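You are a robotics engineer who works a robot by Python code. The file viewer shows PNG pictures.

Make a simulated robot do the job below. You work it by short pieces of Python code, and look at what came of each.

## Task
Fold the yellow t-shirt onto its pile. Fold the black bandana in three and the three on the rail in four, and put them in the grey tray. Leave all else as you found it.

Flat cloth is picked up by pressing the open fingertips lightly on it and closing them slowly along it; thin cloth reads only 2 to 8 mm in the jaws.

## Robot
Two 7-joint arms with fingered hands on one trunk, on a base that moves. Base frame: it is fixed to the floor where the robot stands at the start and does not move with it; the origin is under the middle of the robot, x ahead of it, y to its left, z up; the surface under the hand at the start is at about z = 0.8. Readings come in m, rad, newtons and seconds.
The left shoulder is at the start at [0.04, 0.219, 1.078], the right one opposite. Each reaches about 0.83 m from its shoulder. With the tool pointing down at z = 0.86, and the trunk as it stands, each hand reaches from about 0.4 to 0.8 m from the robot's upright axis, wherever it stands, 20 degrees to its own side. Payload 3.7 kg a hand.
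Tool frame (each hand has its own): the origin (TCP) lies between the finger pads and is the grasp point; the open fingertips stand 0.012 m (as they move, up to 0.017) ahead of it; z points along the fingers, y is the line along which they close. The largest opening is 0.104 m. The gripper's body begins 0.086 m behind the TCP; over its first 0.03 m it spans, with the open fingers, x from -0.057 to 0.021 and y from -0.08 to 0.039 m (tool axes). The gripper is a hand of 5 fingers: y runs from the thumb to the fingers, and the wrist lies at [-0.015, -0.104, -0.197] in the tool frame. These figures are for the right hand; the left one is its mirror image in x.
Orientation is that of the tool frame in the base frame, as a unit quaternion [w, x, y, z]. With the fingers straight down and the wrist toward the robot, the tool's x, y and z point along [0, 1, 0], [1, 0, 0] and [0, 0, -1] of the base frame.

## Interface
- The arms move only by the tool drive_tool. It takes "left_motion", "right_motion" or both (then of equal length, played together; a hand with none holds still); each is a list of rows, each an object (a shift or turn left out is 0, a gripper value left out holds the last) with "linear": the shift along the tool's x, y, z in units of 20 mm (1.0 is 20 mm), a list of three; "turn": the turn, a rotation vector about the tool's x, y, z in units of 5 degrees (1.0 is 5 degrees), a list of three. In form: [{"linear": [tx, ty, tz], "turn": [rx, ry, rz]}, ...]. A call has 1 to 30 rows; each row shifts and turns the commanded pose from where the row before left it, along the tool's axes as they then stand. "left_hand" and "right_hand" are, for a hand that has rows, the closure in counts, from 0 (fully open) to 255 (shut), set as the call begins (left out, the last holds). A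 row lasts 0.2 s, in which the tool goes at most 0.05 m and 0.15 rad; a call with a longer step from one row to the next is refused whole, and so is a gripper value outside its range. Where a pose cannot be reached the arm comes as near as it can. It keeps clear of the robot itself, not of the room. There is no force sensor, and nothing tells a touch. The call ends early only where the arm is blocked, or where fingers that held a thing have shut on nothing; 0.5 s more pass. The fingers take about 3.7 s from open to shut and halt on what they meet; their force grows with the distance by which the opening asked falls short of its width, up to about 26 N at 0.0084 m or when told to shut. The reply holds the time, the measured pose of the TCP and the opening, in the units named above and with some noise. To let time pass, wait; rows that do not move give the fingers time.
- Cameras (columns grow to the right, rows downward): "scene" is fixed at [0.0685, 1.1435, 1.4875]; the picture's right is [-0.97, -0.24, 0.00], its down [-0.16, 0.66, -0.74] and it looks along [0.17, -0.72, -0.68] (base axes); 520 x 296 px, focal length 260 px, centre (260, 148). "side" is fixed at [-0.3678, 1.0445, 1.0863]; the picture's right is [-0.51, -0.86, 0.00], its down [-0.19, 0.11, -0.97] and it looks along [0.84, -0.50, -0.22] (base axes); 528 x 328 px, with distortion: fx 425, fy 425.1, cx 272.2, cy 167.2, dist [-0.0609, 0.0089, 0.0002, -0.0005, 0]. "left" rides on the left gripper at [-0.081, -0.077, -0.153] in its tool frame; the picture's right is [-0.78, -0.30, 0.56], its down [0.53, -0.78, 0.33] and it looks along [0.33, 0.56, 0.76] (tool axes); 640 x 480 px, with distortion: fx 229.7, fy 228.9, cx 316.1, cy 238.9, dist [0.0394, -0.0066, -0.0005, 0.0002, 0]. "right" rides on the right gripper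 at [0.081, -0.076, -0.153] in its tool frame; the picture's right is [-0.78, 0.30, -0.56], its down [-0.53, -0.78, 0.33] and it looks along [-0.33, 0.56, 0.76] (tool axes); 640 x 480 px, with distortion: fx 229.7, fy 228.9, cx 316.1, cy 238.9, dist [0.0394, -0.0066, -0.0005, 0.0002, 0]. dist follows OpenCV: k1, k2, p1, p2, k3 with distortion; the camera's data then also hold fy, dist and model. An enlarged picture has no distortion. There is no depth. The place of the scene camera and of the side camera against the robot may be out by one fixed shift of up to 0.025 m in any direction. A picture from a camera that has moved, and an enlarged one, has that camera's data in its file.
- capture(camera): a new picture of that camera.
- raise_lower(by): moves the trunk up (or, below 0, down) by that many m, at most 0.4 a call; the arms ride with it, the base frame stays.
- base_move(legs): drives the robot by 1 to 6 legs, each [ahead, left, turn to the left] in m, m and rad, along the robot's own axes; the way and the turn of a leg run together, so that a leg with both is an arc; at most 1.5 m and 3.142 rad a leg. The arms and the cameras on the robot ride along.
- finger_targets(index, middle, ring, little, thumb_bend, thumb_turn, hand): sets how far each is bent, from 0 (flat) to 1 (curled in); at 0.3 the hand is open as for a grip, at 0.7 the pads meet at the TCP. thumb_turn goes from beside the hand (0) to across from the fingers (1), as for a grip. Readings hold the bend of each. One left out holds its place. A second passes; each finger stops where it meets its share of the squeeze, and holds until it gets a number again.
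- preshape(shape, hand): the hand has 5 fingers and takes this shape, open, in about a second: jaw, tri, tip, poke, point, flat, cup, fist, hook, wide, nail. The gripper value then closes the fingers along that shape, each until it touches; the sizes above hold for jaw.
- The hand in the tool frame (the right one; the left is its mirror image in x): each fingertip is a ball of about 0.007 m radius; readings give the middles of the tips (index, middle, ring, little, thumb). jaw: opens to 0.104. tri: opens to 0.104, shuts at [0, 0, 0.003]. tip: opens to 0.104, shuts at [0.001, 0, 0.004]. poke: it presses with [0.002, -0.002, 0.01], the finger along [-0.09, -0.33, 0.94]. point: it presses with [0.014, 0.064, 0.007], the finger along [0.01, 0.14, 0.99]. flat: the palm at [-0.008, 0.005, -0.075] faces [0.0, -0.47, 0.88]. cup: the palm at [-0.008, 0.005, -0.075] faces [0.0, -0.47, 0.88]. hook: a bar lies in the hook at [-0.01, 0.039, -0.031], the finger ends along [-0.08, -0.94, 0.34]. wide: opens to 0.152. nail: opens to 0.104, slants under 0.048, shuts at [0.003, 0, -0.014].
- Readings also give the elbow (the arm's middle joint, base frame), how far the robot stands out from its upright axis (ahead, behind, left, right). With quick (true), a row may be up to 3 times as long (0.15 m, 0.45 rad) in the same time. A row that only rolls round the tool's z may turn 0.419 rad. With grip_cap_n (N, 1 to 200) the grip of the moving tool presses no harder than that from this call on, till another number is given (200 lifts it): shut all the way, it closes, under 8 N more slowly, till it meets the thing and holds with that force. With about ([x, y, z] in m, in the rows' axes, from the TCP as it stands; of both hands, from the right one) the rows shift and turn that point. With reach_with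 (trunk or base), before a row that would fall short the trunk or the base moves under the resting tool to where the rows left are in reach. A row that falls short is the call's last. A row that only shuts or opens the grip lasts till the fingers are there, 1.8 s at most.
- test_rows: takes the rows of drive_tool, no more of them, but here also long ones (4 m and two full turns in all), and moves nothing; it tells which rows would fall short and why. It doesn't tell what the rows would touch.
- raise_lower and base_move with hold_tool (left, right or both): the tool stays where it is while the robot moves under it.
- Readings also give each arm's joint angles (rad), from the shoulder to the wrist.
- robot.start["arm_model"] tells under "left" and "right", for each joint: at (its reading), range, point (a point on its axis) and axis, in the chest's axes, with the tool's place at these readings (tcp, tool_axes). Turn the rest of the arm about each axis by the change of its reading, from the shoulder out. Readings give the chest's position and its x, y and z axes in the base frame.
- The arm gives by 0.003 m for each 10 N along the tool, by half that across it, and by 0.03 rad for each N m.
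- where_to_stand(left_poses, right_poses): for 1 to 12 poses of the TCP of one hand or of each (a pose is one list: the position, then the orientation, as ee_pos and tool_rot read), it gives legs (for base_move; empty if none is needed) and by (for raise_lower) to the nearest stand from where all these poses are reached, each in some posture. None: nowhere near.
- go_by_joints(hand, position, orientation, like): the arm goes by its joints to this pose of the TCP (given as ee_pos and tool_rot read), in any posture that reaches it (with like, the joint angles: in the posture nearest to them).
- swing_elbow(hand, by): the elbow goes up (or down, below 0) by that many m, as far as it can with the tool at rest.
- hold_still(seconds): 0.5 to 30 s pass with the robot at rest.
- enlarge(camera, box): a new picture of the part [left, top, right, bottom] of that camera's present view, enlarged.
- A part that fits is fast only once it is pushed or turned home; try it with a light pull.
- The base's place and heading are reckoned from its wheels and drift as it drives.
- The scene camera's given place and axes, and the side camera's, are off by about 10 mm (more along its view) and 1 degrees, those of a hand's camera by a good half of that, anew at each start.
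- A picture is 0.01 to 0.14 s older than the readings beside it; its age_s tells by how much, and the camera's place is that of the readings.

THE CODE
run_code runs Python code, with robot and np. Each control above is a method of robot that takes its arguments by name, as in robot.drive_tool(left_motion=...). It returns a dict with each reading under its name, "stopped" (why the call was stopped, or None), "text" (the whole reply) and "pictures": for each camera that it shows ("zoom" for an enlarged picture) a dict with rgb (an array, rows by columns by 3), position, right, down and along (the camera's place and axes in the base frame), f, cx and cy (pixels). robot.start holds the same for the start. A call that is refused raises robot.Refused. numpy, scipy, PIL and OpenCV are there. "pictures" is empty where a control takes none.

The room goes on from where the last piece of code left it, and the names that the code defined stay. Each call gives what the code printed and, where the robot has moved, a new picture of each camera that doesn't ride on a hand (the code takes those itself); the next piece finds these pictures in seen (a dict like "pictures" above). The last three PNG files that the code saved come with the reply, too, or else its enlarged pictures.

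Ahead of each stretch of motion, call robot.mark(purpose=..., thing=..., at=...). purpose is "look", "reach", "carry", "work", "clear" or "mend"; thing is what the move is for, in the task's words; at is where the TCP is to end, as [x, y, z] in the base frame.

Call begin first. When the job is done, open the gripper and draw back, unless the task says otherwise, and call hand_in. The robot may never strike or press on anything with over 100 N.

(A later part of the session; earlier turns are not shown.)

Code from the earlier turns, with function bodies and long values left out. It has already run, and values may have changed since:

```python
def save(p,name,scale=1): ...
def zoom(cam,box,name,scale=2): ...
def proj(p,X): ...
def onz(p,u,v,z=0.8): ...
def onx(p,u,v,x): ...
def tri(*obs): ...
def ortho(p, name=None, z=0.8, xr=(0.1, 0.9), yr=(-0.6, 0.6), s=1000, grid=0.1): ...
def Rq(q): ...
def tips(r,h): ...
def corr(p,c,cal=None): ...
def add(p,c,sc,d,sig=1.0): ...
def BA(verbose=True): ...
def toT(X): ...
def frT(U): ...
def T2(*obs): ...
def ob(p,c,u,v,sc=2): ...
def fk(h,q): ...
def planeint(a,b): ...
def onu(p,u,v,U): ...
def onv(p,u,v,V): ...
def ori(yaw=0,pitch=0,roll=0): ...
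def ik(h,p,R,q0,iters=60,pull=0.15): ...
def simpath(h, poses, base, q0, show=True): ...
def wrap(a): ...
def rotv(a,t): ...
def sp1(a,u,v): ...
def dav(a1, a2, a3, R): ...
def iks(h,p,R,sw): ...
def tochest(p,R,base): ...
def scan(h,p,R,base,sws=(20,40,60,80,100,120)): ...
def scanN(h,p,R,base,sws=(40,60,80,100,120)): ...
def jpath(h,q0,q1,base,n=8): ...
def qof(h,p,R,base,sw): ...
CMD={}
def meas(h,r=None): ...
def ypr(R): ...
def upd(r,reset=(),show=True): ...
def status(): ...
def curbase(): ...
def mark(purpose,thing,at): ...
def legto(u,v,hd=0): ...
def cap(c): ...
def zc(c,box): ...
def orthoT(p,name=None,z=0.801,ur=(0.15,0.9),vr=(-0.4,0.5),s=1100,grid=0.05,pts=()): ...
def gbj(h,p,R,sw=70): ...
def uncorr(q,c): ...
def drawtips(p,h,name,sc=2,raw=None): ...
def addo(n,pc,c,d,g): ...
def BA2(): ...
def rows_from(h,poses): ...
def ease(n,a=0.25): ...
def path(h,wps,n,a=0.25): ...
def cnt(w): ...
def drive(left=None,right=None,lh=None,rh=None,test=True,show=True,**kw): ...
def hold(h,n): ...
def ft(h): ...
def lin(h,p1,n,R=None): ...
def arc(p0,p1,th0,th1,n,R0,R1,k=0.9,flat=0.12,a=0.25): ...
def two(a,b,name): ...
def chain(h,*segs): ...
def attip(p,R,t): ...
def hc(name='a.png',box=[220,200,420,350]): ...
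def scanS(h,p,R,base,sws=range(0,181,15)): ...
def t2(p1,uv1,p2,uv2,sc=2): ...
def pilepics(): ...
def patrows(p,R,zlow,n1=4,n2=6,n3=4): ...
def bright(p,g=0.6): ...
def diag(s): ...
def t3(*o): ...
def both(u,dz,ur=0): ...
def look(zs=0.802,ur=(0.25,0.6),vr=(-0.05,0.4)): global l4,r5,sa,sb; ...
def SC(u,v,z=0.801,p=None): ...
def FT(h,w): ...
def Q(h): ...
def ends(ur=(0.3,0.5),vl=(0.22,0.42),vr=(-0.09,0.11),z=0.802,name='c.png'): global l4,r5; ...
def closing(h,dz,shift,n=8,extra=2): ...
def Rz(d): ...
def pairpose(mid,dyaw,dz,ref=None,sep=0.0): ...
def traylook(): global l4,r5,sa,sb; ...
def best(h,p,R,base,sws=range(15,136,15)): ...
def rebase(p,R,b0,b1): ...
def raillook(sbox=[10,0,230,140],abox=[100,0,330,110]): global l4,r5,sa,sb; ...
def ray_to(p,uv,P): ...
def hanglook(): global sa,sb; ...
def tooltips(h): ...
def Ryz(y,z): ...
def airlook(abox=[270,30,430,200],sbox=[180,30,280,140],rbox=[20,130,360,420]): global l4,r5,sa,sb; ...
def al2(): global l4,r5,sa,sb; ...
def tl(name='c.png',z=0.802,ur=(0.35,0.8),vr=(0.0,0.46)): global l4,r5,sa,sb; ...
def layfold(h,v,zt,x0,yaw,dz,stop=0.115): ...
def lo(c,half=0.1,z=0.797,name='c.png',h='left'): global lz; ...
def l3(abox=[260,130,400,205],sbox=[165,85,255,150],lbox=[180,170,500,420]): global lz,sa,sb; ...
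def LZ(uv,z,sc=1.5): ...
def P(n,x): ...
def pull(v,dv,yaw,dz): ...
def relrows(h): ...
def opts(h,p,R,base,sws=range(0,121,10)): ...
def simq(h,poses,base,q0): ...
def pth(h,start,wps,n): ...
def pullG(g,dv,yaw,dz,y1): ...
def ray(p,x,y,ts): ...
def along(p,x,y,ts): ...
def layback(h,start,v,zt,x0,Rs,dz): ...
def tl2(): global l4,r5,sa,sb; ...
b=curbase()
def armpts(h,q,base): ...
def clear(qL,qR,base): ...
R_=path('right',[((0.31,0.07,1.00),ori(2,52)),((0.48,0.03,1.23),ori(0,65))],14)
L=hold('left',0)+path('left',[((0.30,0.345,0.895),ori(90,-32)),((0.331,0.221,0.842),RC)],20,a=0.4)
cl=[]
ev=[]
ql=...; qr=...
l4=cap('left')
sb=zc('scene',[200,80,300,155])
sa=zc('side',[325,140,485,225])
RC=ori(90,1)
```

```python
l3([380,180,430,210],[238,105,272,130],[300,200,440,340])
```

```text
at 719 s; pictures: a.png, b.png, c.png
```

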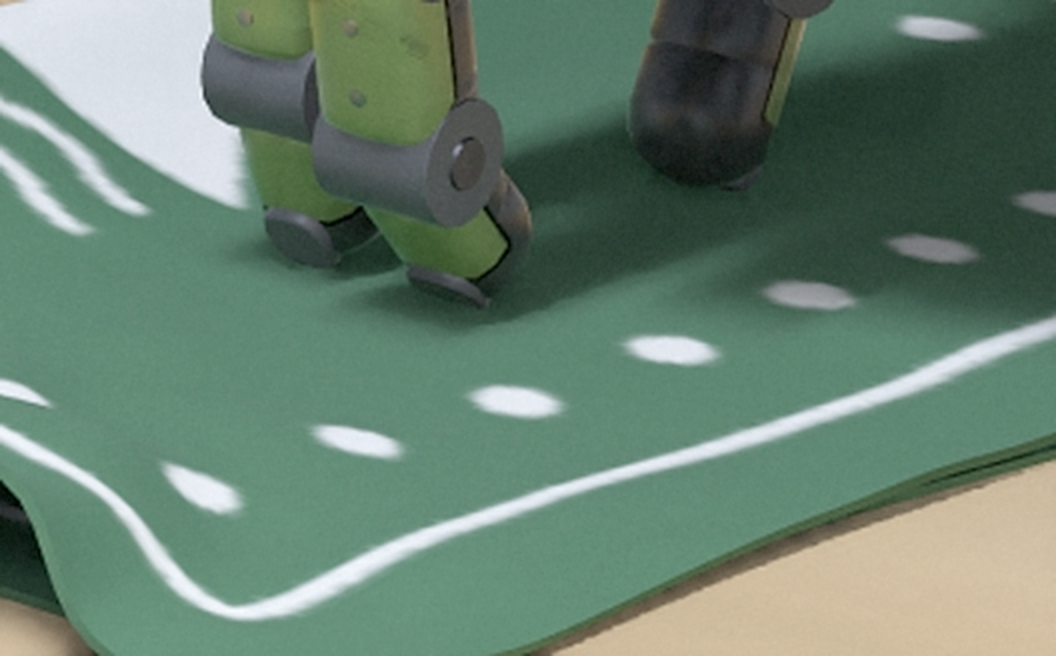

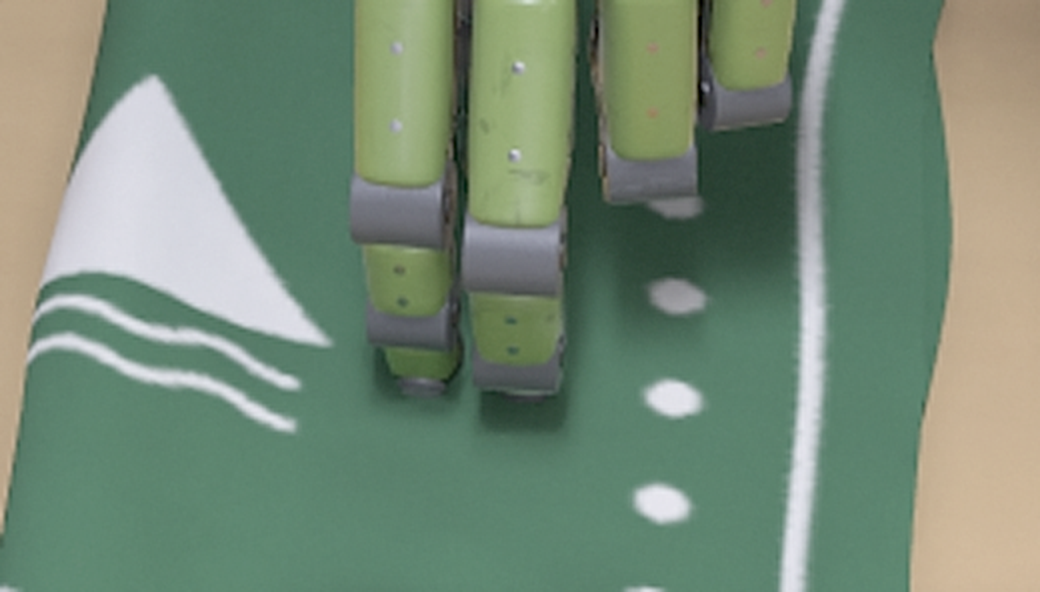

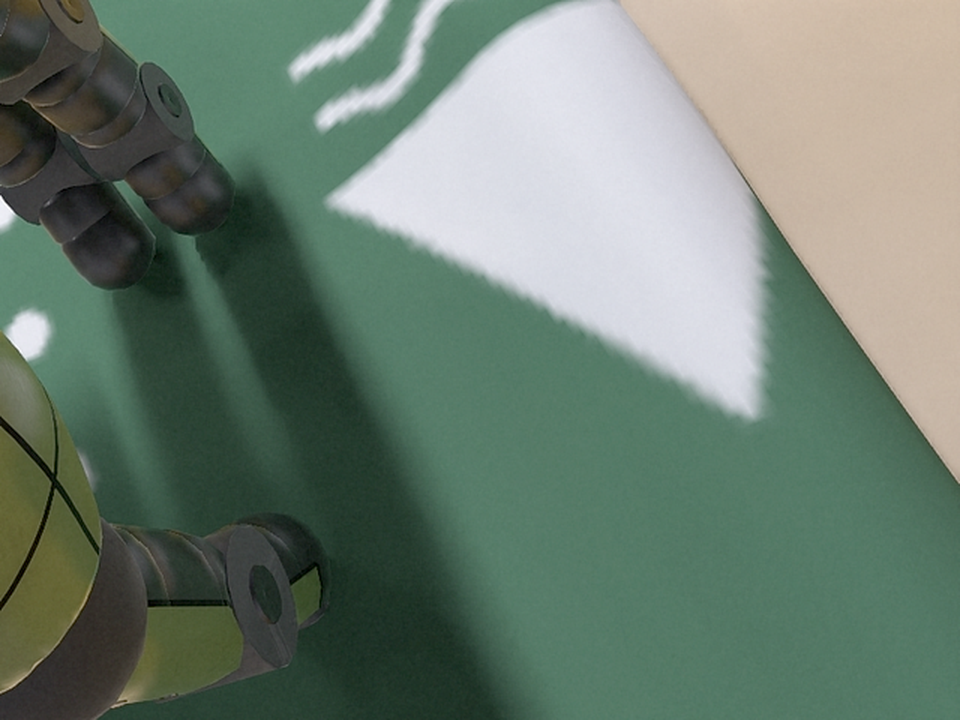

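```python
r=drive(left=path('left',[((0.329,0.223,0.803),RC)],2))
print(ft('left'))
l3([380,180,430,210],[238,105,272,130],[300,200,440,340])
```

```text
t 719.4 stopped None base [-0.1897  0.1868] -0.0 chest z 1.231
  left [0.3326 0.2196 0.8068] [90.   0.7 -0.3] d_cmd [ 3.6 -3.4  3.8] w 0.0471 elb [0.13 0.32 1.11] q [ 1.16 -0.24 -1.71  0.58  0.97 -1.74  2.5 ]
  right [0.4781 0.0296 1.231 ] [ 0.5 65.2 -0.5] d_cmd [-1.9 -0.4  1. ] w 0.0358 elb [ 0.09 -0.23  1.23] q [ 1.54  0.75 -1.57  1.82 -0.28 -1.08  1.7 ]
[[0.3417 0.2501 0.8032]
 [0.3255 0.2498 0.8045]
 [0.3078 0.2115 0.8611]
 [0.296  0.2118 0.8683]
 [0.3309 0.1896 0.8035]]
at 719 s; pictures: scene, side, a.png, b.png, c.png
```

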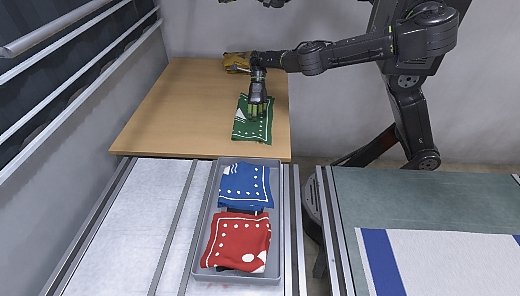

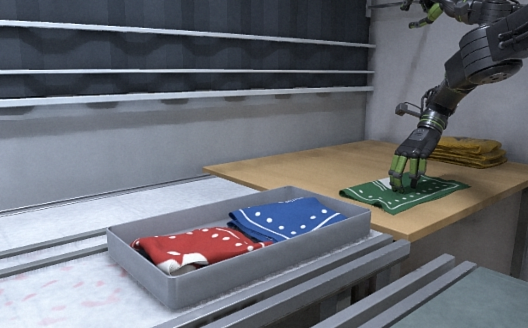

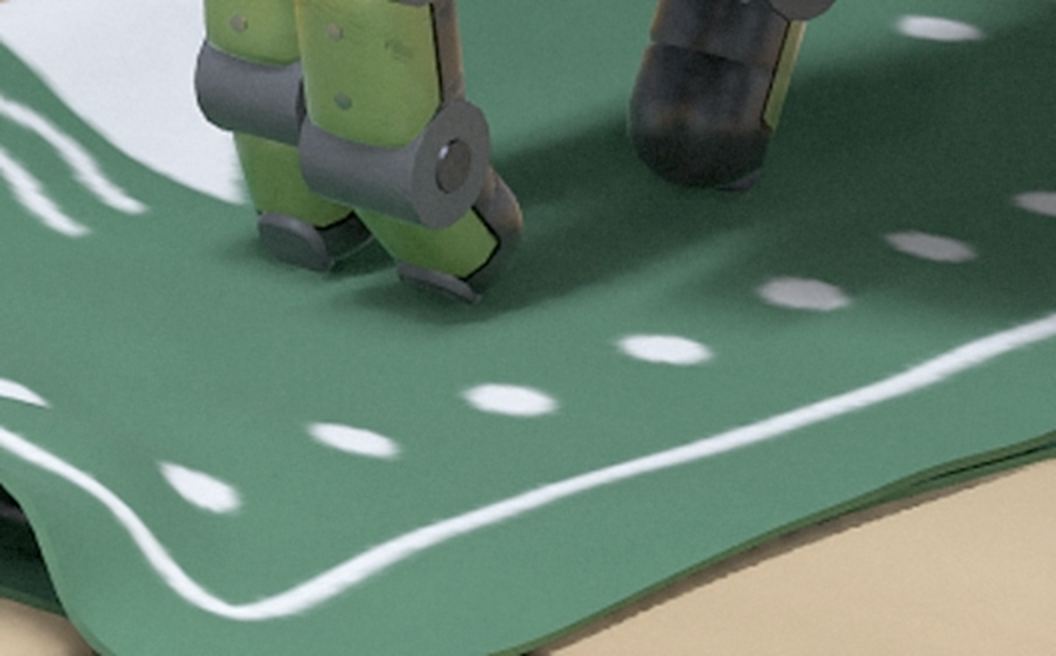

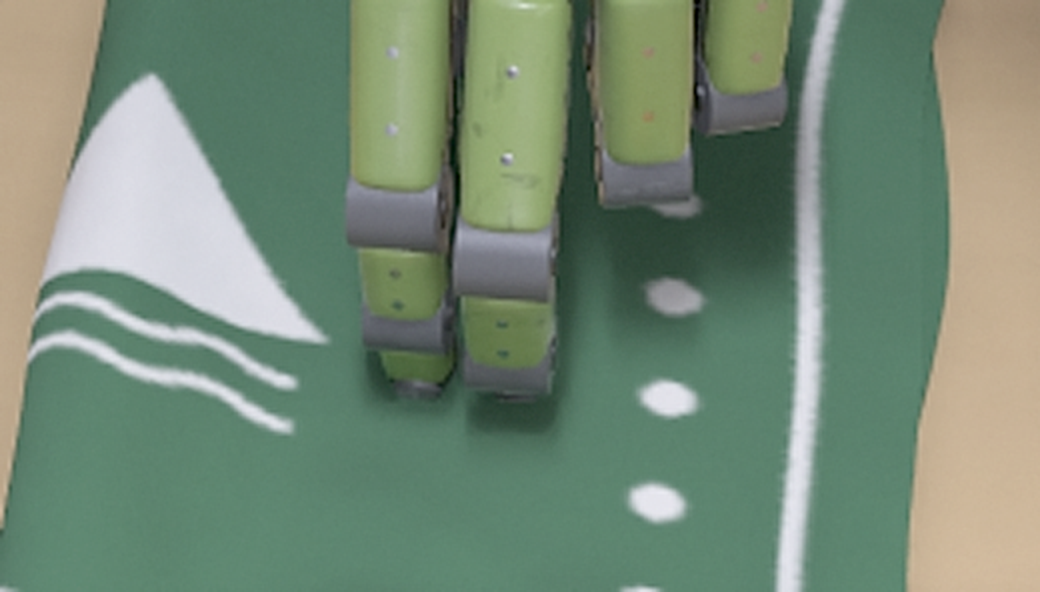

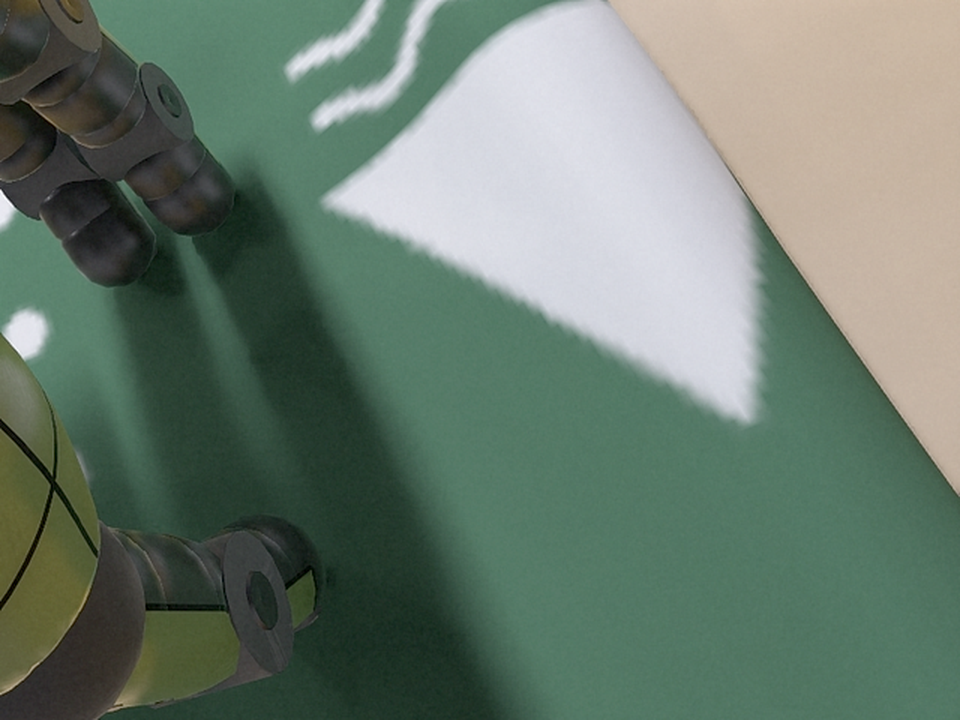

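```python
r=drive(left=closing('left',0.0015,0,n=9),lh=255,grip_cap_n=10)
print(ft('left'))
l3([325,140,485,225],[200,80,300,155],[120,60,600,420])
```

```text
t 722.0 stopped None base [-0.1897  0.1869] -0.0 chest z 1.2311
  left [0.333  0.2206 0.8078] [90.   1.  -0.3] d_cmd [ 4.  -2.4  3.3] w 0.0 elb [0.13 0.32 1.11] q [ 1.16 -0.24 -1.71  0.59  0.97 -1.75  2.51]
  right [0.4786 0.0298 1.2307] [ 0.5 65.2 -0.5] d_cmd [-1.4 -0.2  0.7] w 0.0358 elb [ 0.09 -0.23  1.22] q [ 1.54  0.75 -1.57  1.82 -0.28 -1.08  1.7 ]
[[0.3416 0.2228 0.8038]
 [0.3253 0.2244 0.8043]
 [0.3071 0.2128 0.866 ]
 [0.2971 0.2123 0.8727]
 [0.3319 0.2084 0.8045]]
at 722 s; pictures: scene, side, a.png, b.png, c.png
```

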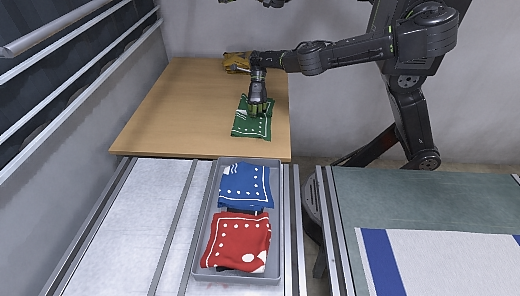

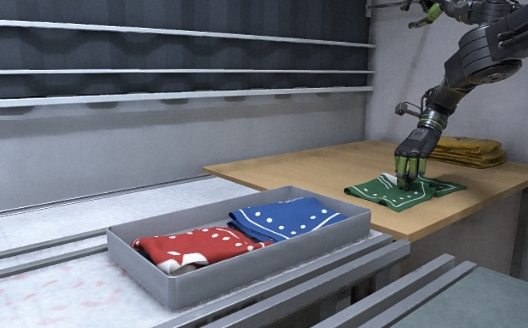

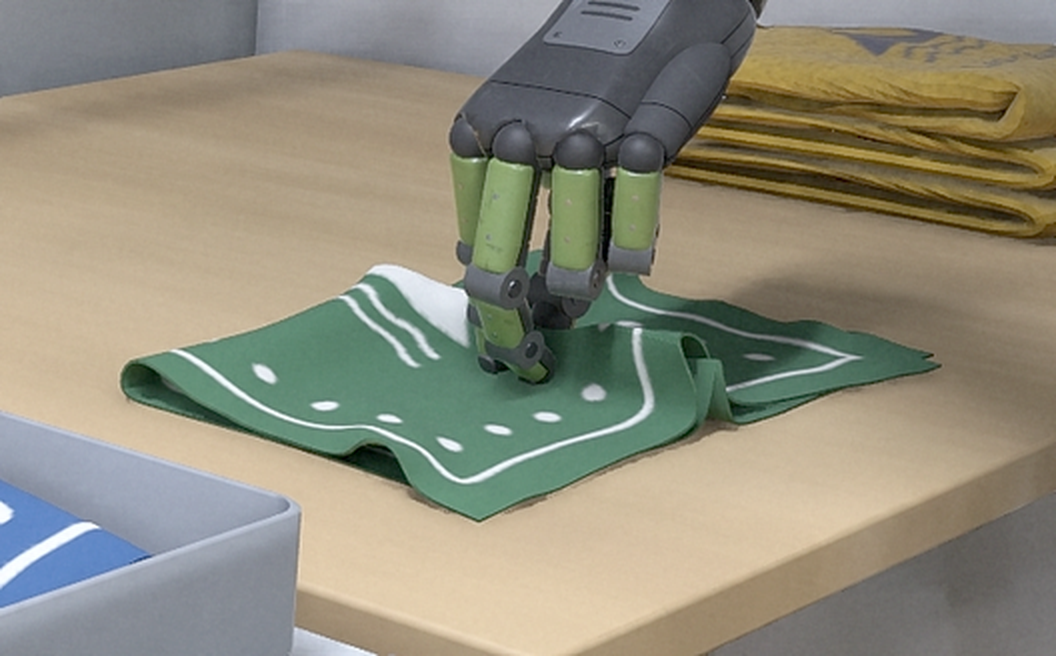

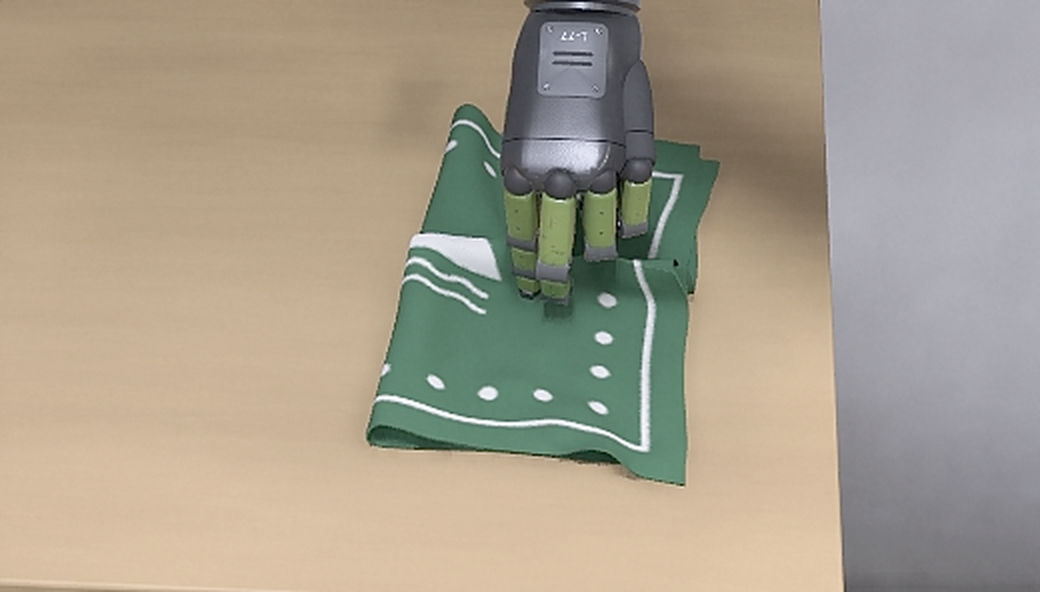

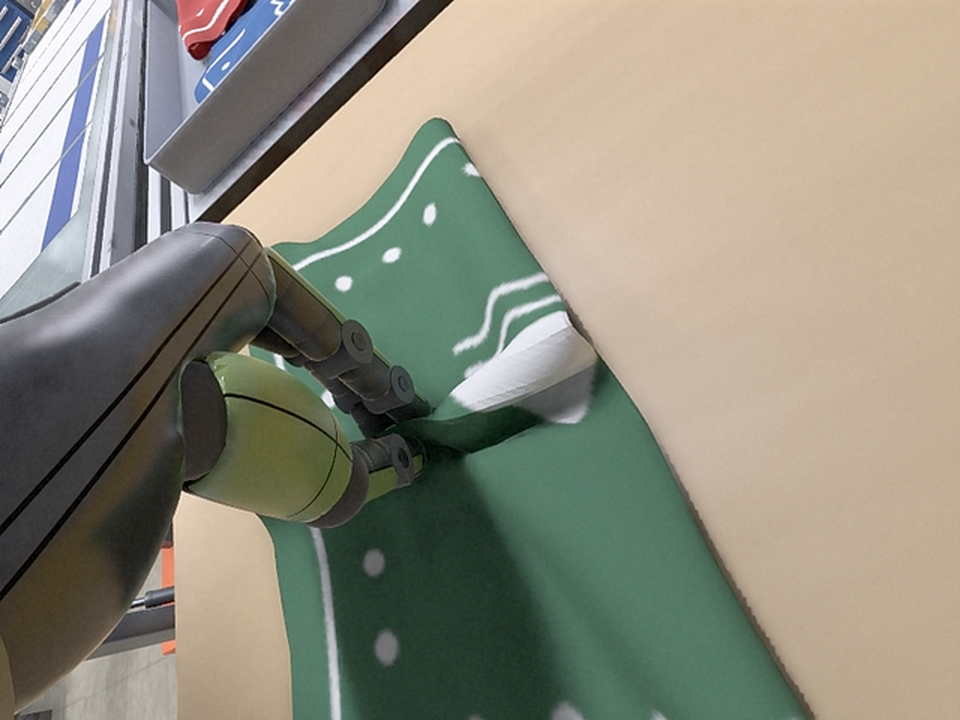

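```python
mark('work','green bandana',[0.329,0.24,0.865])
r=drive(left=path('left',[((0.329,0.224,0.830),ori(90,0)),((0.329,0.240,0.865),ori(90,-12))],8))
l3([315,130,485,230],[200,80,300,160],[120,60,600,420])
```

```text
t 724.9 stopped None base [-0.1897  0.1869] -0.0 chest z 1.231
  left [0.3313 0.2389 0.865 ] [ 90.  -12.1  -0.3] d_cmd [ 2.3 -1.1 -0. ] w 0.0 elb [0.15 0.42 1.13] q [ 1.24  0.09 -1.54  1.13  1.05 -1.8   2.61]
  right [0.4788 0.0297 1.2306] [ 0.5 65.2 -0.5] d_cmd [-1.2 -0.3  0.6] w 0.0358 elb [ 0.09 -0.23  1.22] q [ 1.54  0.76 -1.57  1.83 -0.28 -1.08  1.7 ]
at 725 s; pictures: scene, side, a.png, b.png, c.png
```

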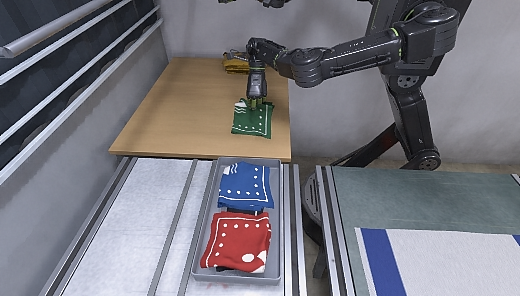

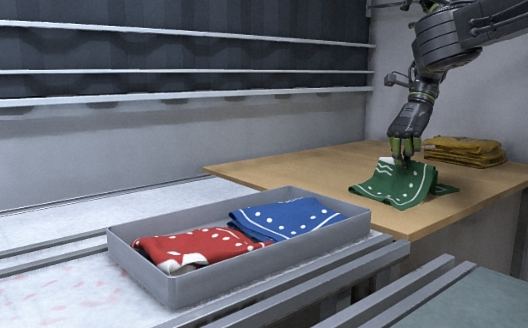

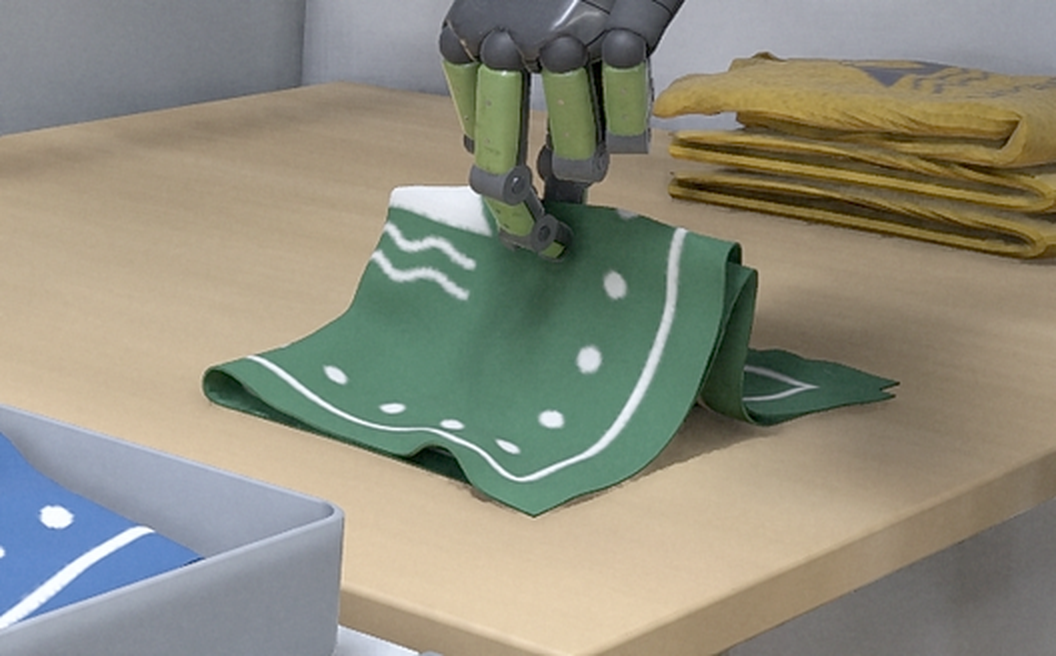

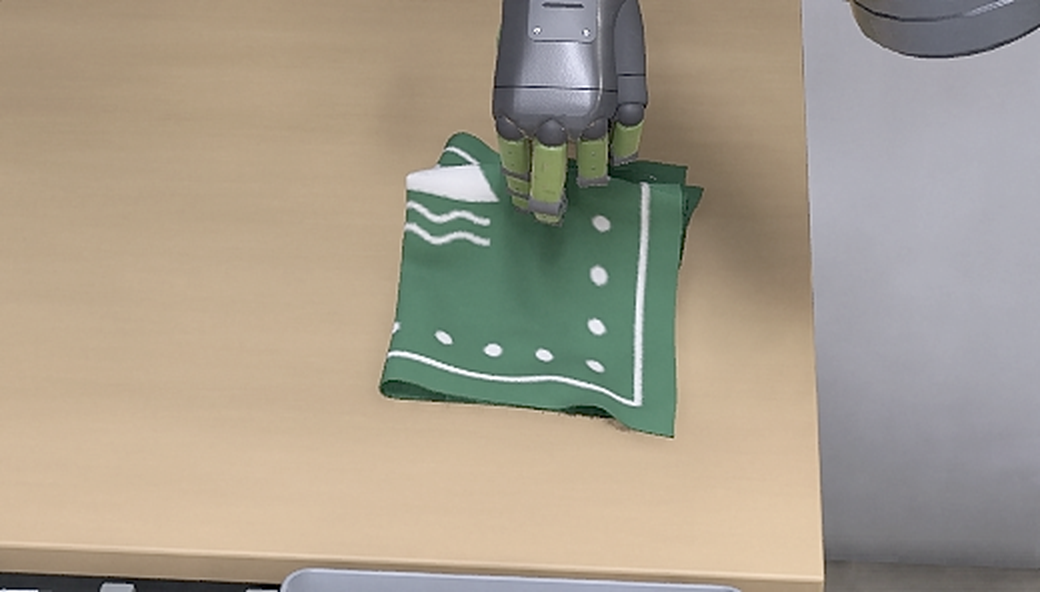

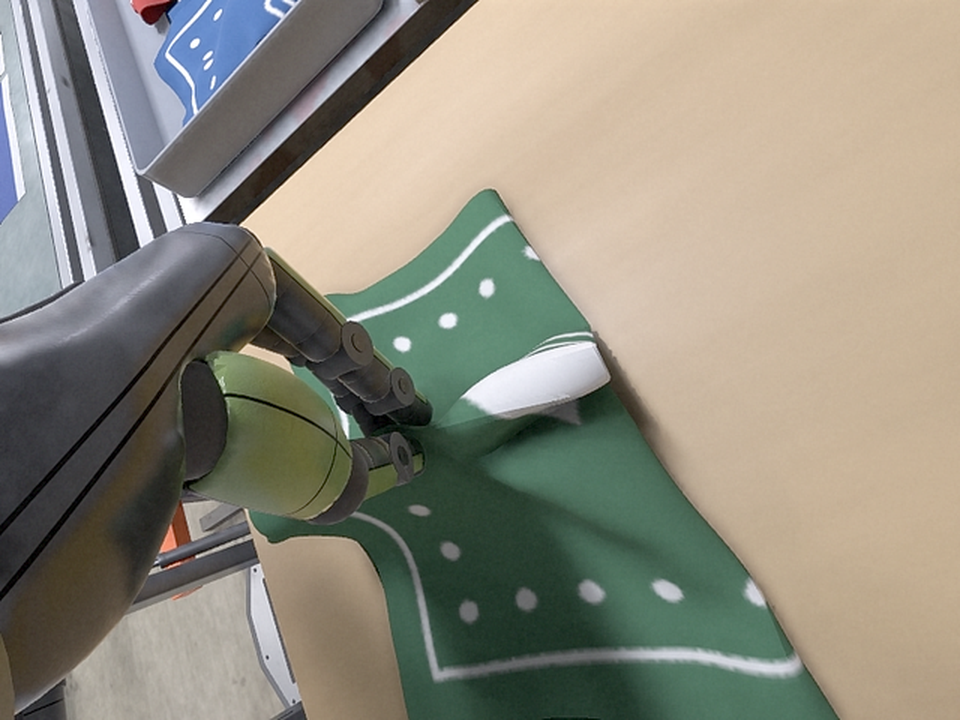

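```python
mark('work','green bandana',[0.322,0.44,0.885])
r=drive(left=path('left',[((0.327,0.31,0.872),ori(90,-35)),((0.322,0.44,0.885),ori(90,-48))],18))
l3([280,130,450,235],[195,85,305,175],[120,60,600,420])
```

```text
t 729.5 stopped None base [-0.1897  0.1868] -0.0 chest z 1.2304
  left [0.3238 0.439  0.8851] [ 90.1 -47.9  -0. ] d_cmd [ 1.8 -1.   0.1] w 0.0 elb [0.04 0.64 1.13] q [ 1.06  0.88 -1.22  1.44  1.43 -1.38  2.07]
  right [0.4788 0.0319 1.2309] [ 0.7 65.2 -0.8] d_cmd [-1.2  1.9  0.9] w 0.0358 elb [ 0.09 -0.23  1.22] q [ 1.54  0.76 -1.57  1.82 -0.28 -1.08  1.7 ]
at 730 s; pictures: scene, side, a.png, b.png, c.png
```

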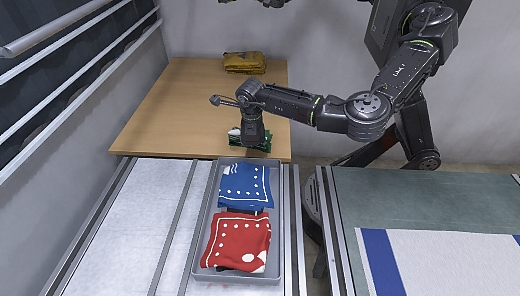

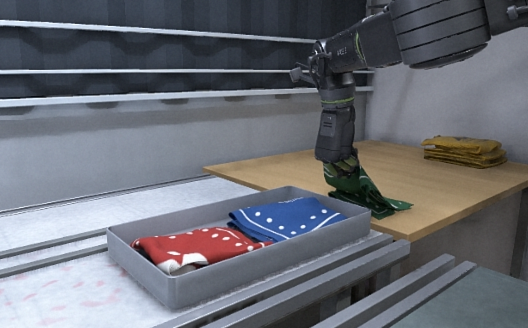

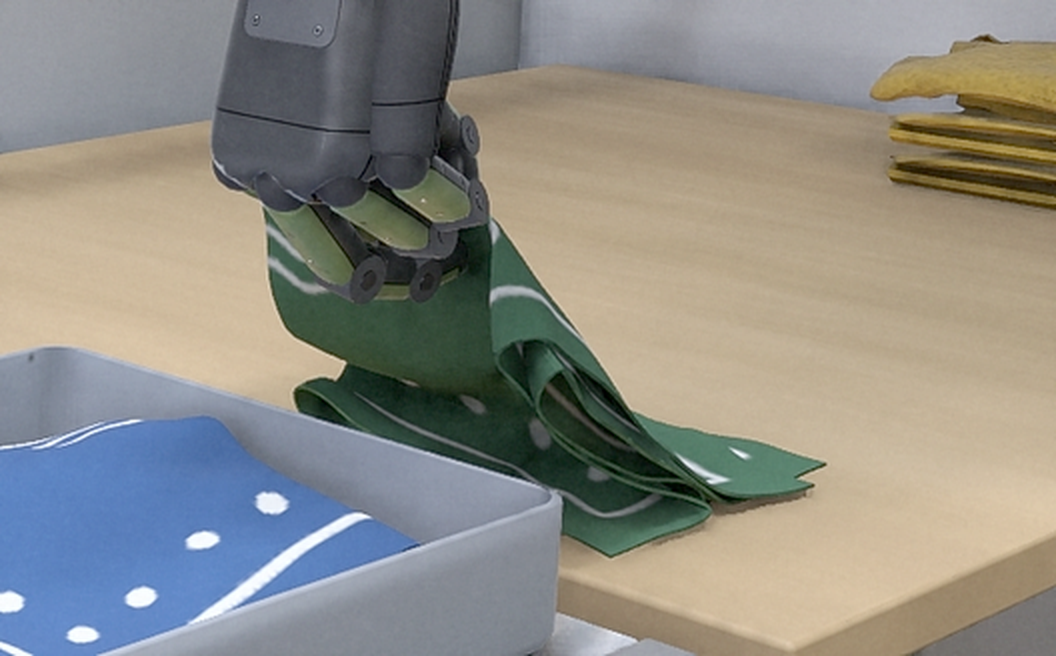

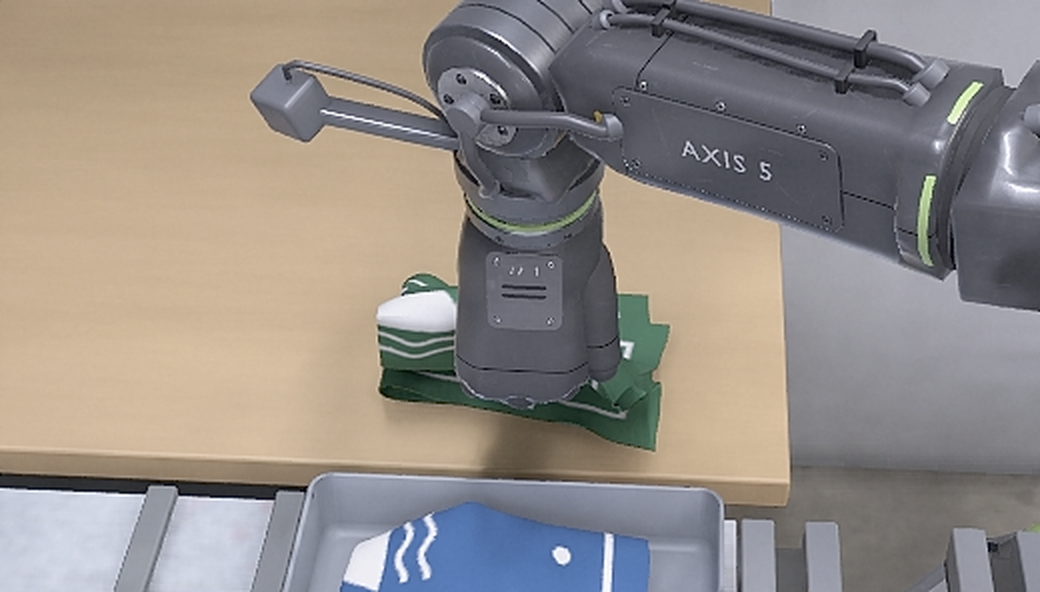

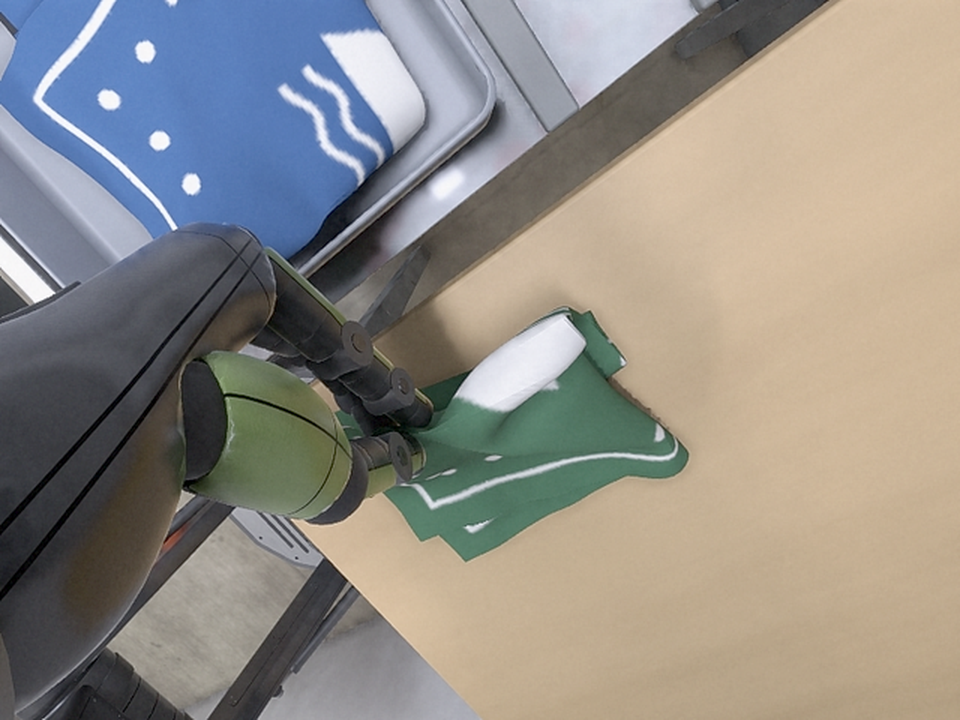

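```python
l3([315,150,420,228],[220,115,285,165],[300,230,520,400])
pr=cap('right'); save(bright(pr,0.7),'c.png',1.5)
```

```text
at 730 s; pictures: a.png, b.png, c.png
```

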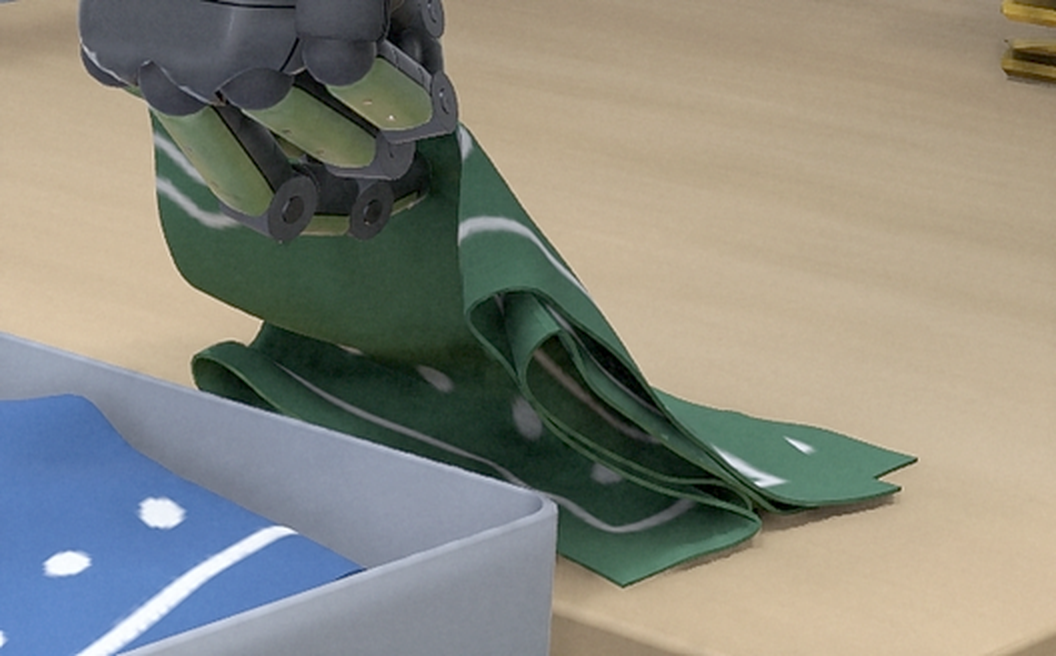

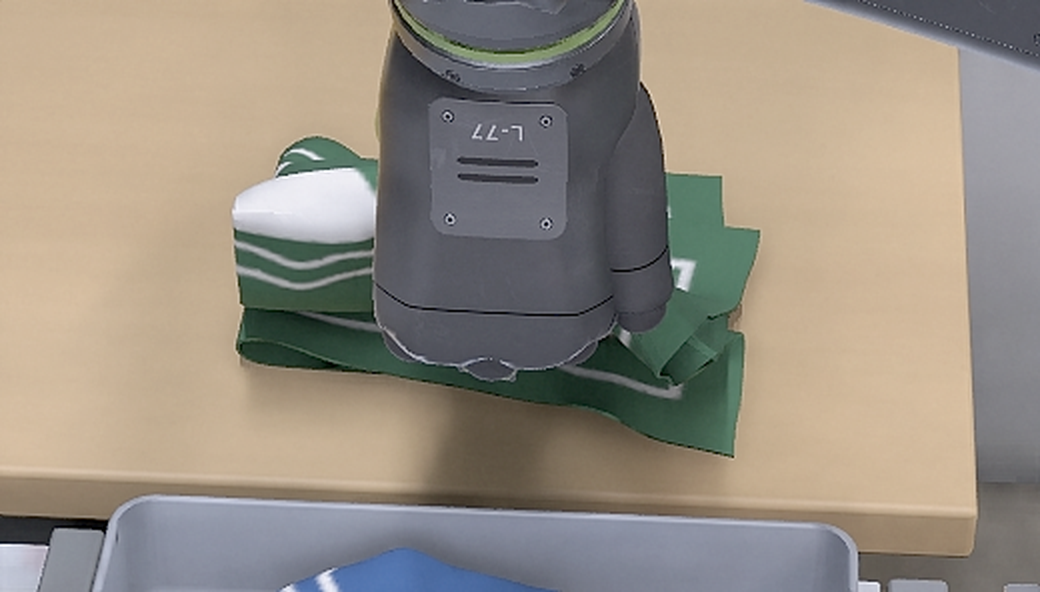

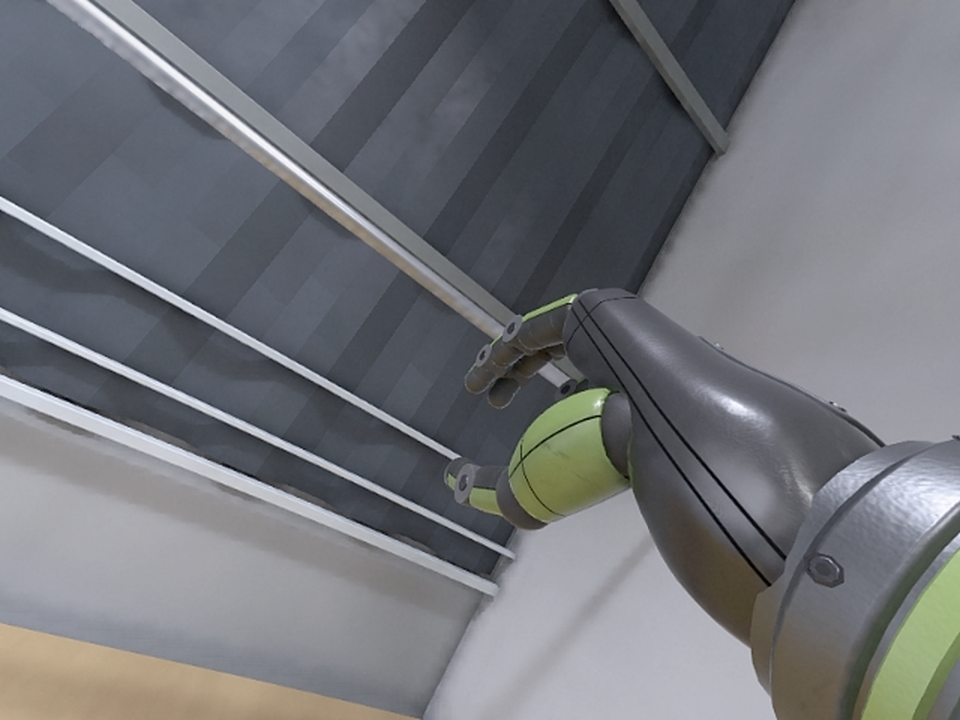

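```python
mark('carry','green bandana',[0.319,0.61,0.897])
r=drive(left=path('left',[((0.320,0.50,0.900),ori(90,-46)),((0.319,0.61,0.897),ori(90,-45))],16))
l3([230,140,420,258],[200,115,300,205],[160,100,580,440])
```

```text
t 733.2 stopped None base [-0.1897  0.1868] -0.0 chest z 1.2298
  left [0.3214 0.6096 0.8965] [ 90.2 -45.    0.2] d_cmd [ 2.4 -0.4 -0.5] w 0.0 elb [0.01 0.67 1.15] q [ 1.09  1.03 -1.19  1.13  1.51 -1.43  1.62]
  right [0.4788 0.0323 1.231 ] [ 0.9 65.2 -0.9] d_cmd [-1.2  2.3  1. ] w 0.0358 elb [ 0.09 -0.23  1.22] q [ 1.54  0.76 -1.57  1.82 -0.27 -1.08  1.7 ]
at 733 s; pictures: scene, side, a.png, b.png, c.png
```

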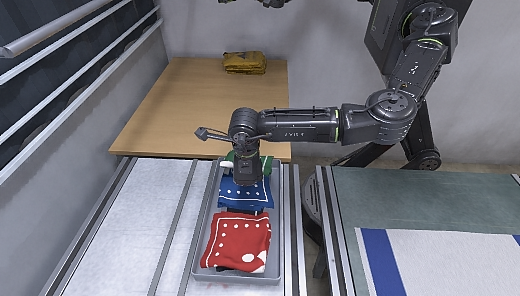

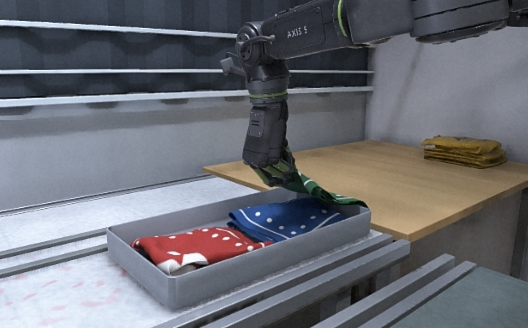

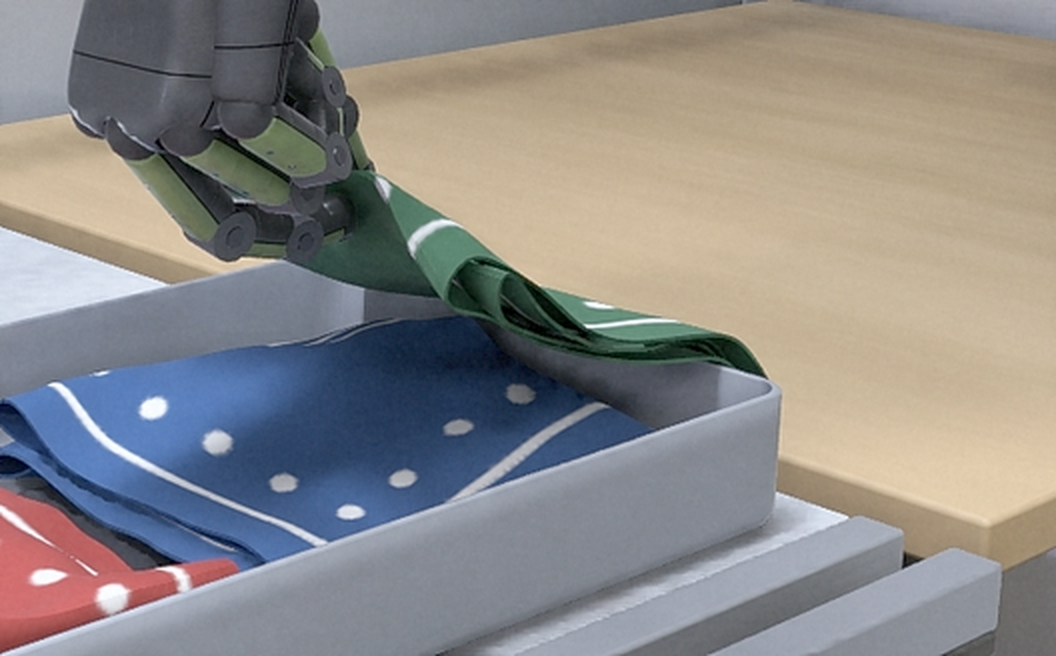

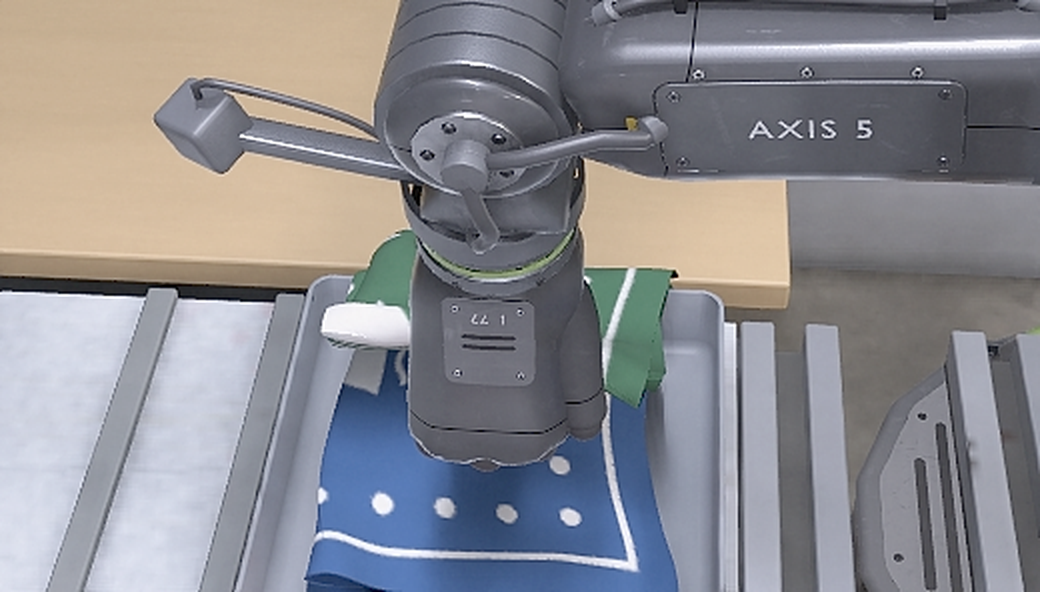

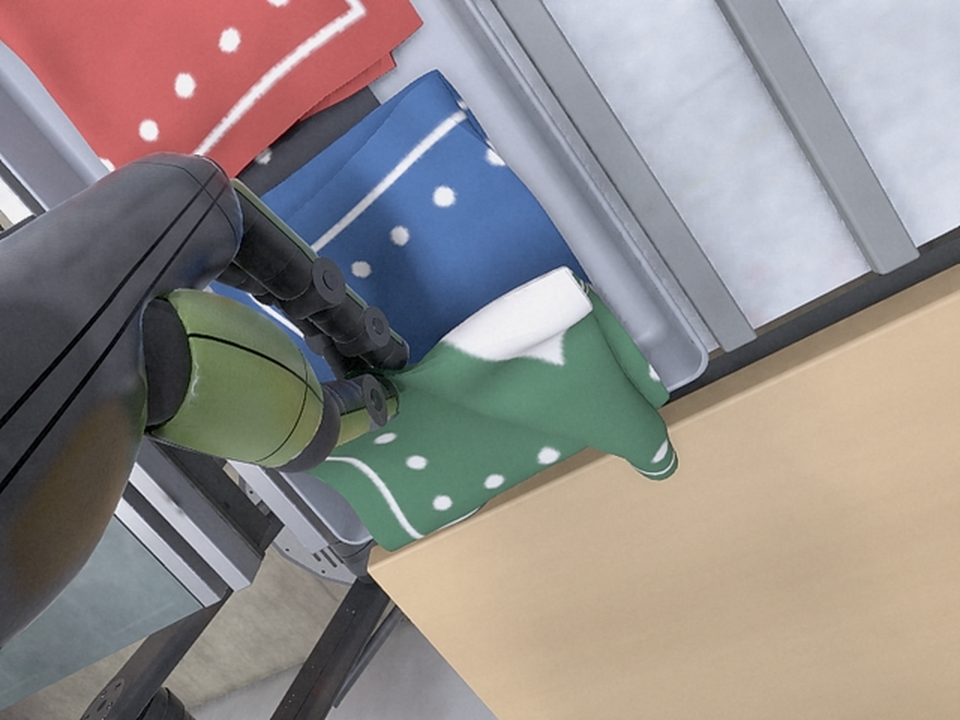

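```python
for vend,pt,z in [(0.70,-50,0.86),(0.72,-50,0.856),(0.74,-50,0.855),(0.76,-50,0.855),(0.76,-55,0.855),(0.76,-45,0.855),(0.78,-45,0.855)]:
    rows=path('left',[((0.319,0.67,0.885),ori(90,-46)),((0.319,vend,z),ori(90,pt))],12)
    print(vend,pt,robot.test_rows(left_motion=rows_from('left',rows))['text'][:420]);print()
```

```text
0.7 -50 every row is in reach
left fingertips at the last pose, as now bent (base frame): [[0.214, 0.741, 0.856], [0.197, 0.739, 0.855], [0.173, 0.785, 0.905], [0.16, 0.785, 0.908], [0.205, 0.732, 0.866]]

0.72 -50 left hand would fall short: row 11, 12 (row 11: the arm is stretched; short by 0.008 m and 0.017 rad; the last pose is in reach with the trunk moved by -0.05 m; with reach_with the robot looks for a place from which the rows are in reach)
left fingertips at the last pose, as now bent (base frame): [[0.211, 0.76, 0.852], [0.194, 0.759, 0.851], [0.169, 0.804, 0.901], [0.157, 0.805, 0.904], [0.201, 0.752, 0.862]]

0.74 -50 left hand would fall short: row 10, 11, 12 (row 10: the arm is stretched; short by 0.012 m and 0.017 rad; no clear posture reaches the last pose from here; it does with the base 0.071 m ahead and 0.071 to the left; it does with the tool turned by [0.524, 0.087, 0.0] rad about the base axes; with reach_with the robot looks for a place from which the rows are in reach)
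left fingertips at the last pose, as now bent (bas

0.76 -50 left hand would fall short: row 9, 10, 11, 12 (row 9: the arm is stretched; short by 0.016 m and 0.017 rad; no clear posture reaches the last pose from here; it does with the base 0.071 m ahead and 0.071 to the left; it does with the tool turned by [0.401, -0.175, 0.279] rad about the base axes; with reach_with the robot looks for a place from which the rows are in reach)
left fingertips at the last pose, as now bent

0.76 -55 left hand would fall short: row 8, 9, 10, 11, 12 (row 8: the arm is stretched; short by 0.007 m and 0.017 rad; no clear posture reaches the last pose from here; it does with the base 0.071 m ahead and 0.071 to the left; it does with the tool turned by [0.401, -0.157, 0.297] rad about the base axes; with reach_with the robot looks for a place from which the rows are in reach)
left fingertips at the last pose, as now b

0.76 -45 left hand would fall short: row 9, 10, 11, 12 (row 9: the arm is stretched; short by 0.006 m and 0.0 rad; no clear posture reaches the last pose from here; it does with the base 0.071 m ahead and 0.071 to the left; it does with the tool turned by [0.524, 0.087, 0.0] rad about the base axes; with reach_with the robot looks for a place from which the rows are in reach)
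left fingertips at the last pose, as now bent (bas

0.78 -45 left hand would fall short: row 9, 10, 11, 12 (row 9: the arm is stretched; short by 0.017 m and 0.0 rad; no clear posture reaches the last pose from here; it does with the base 0.071 m ahead and 0.071 to the left; it does with the tool turned by [0.401, -0.192, 0.262] rad about the base axes; with reach_with the robot looks for a place from which the rows are in reach)
left fingertips at the last pose, as now bent (

at 733 s; pictures: scene, side
```

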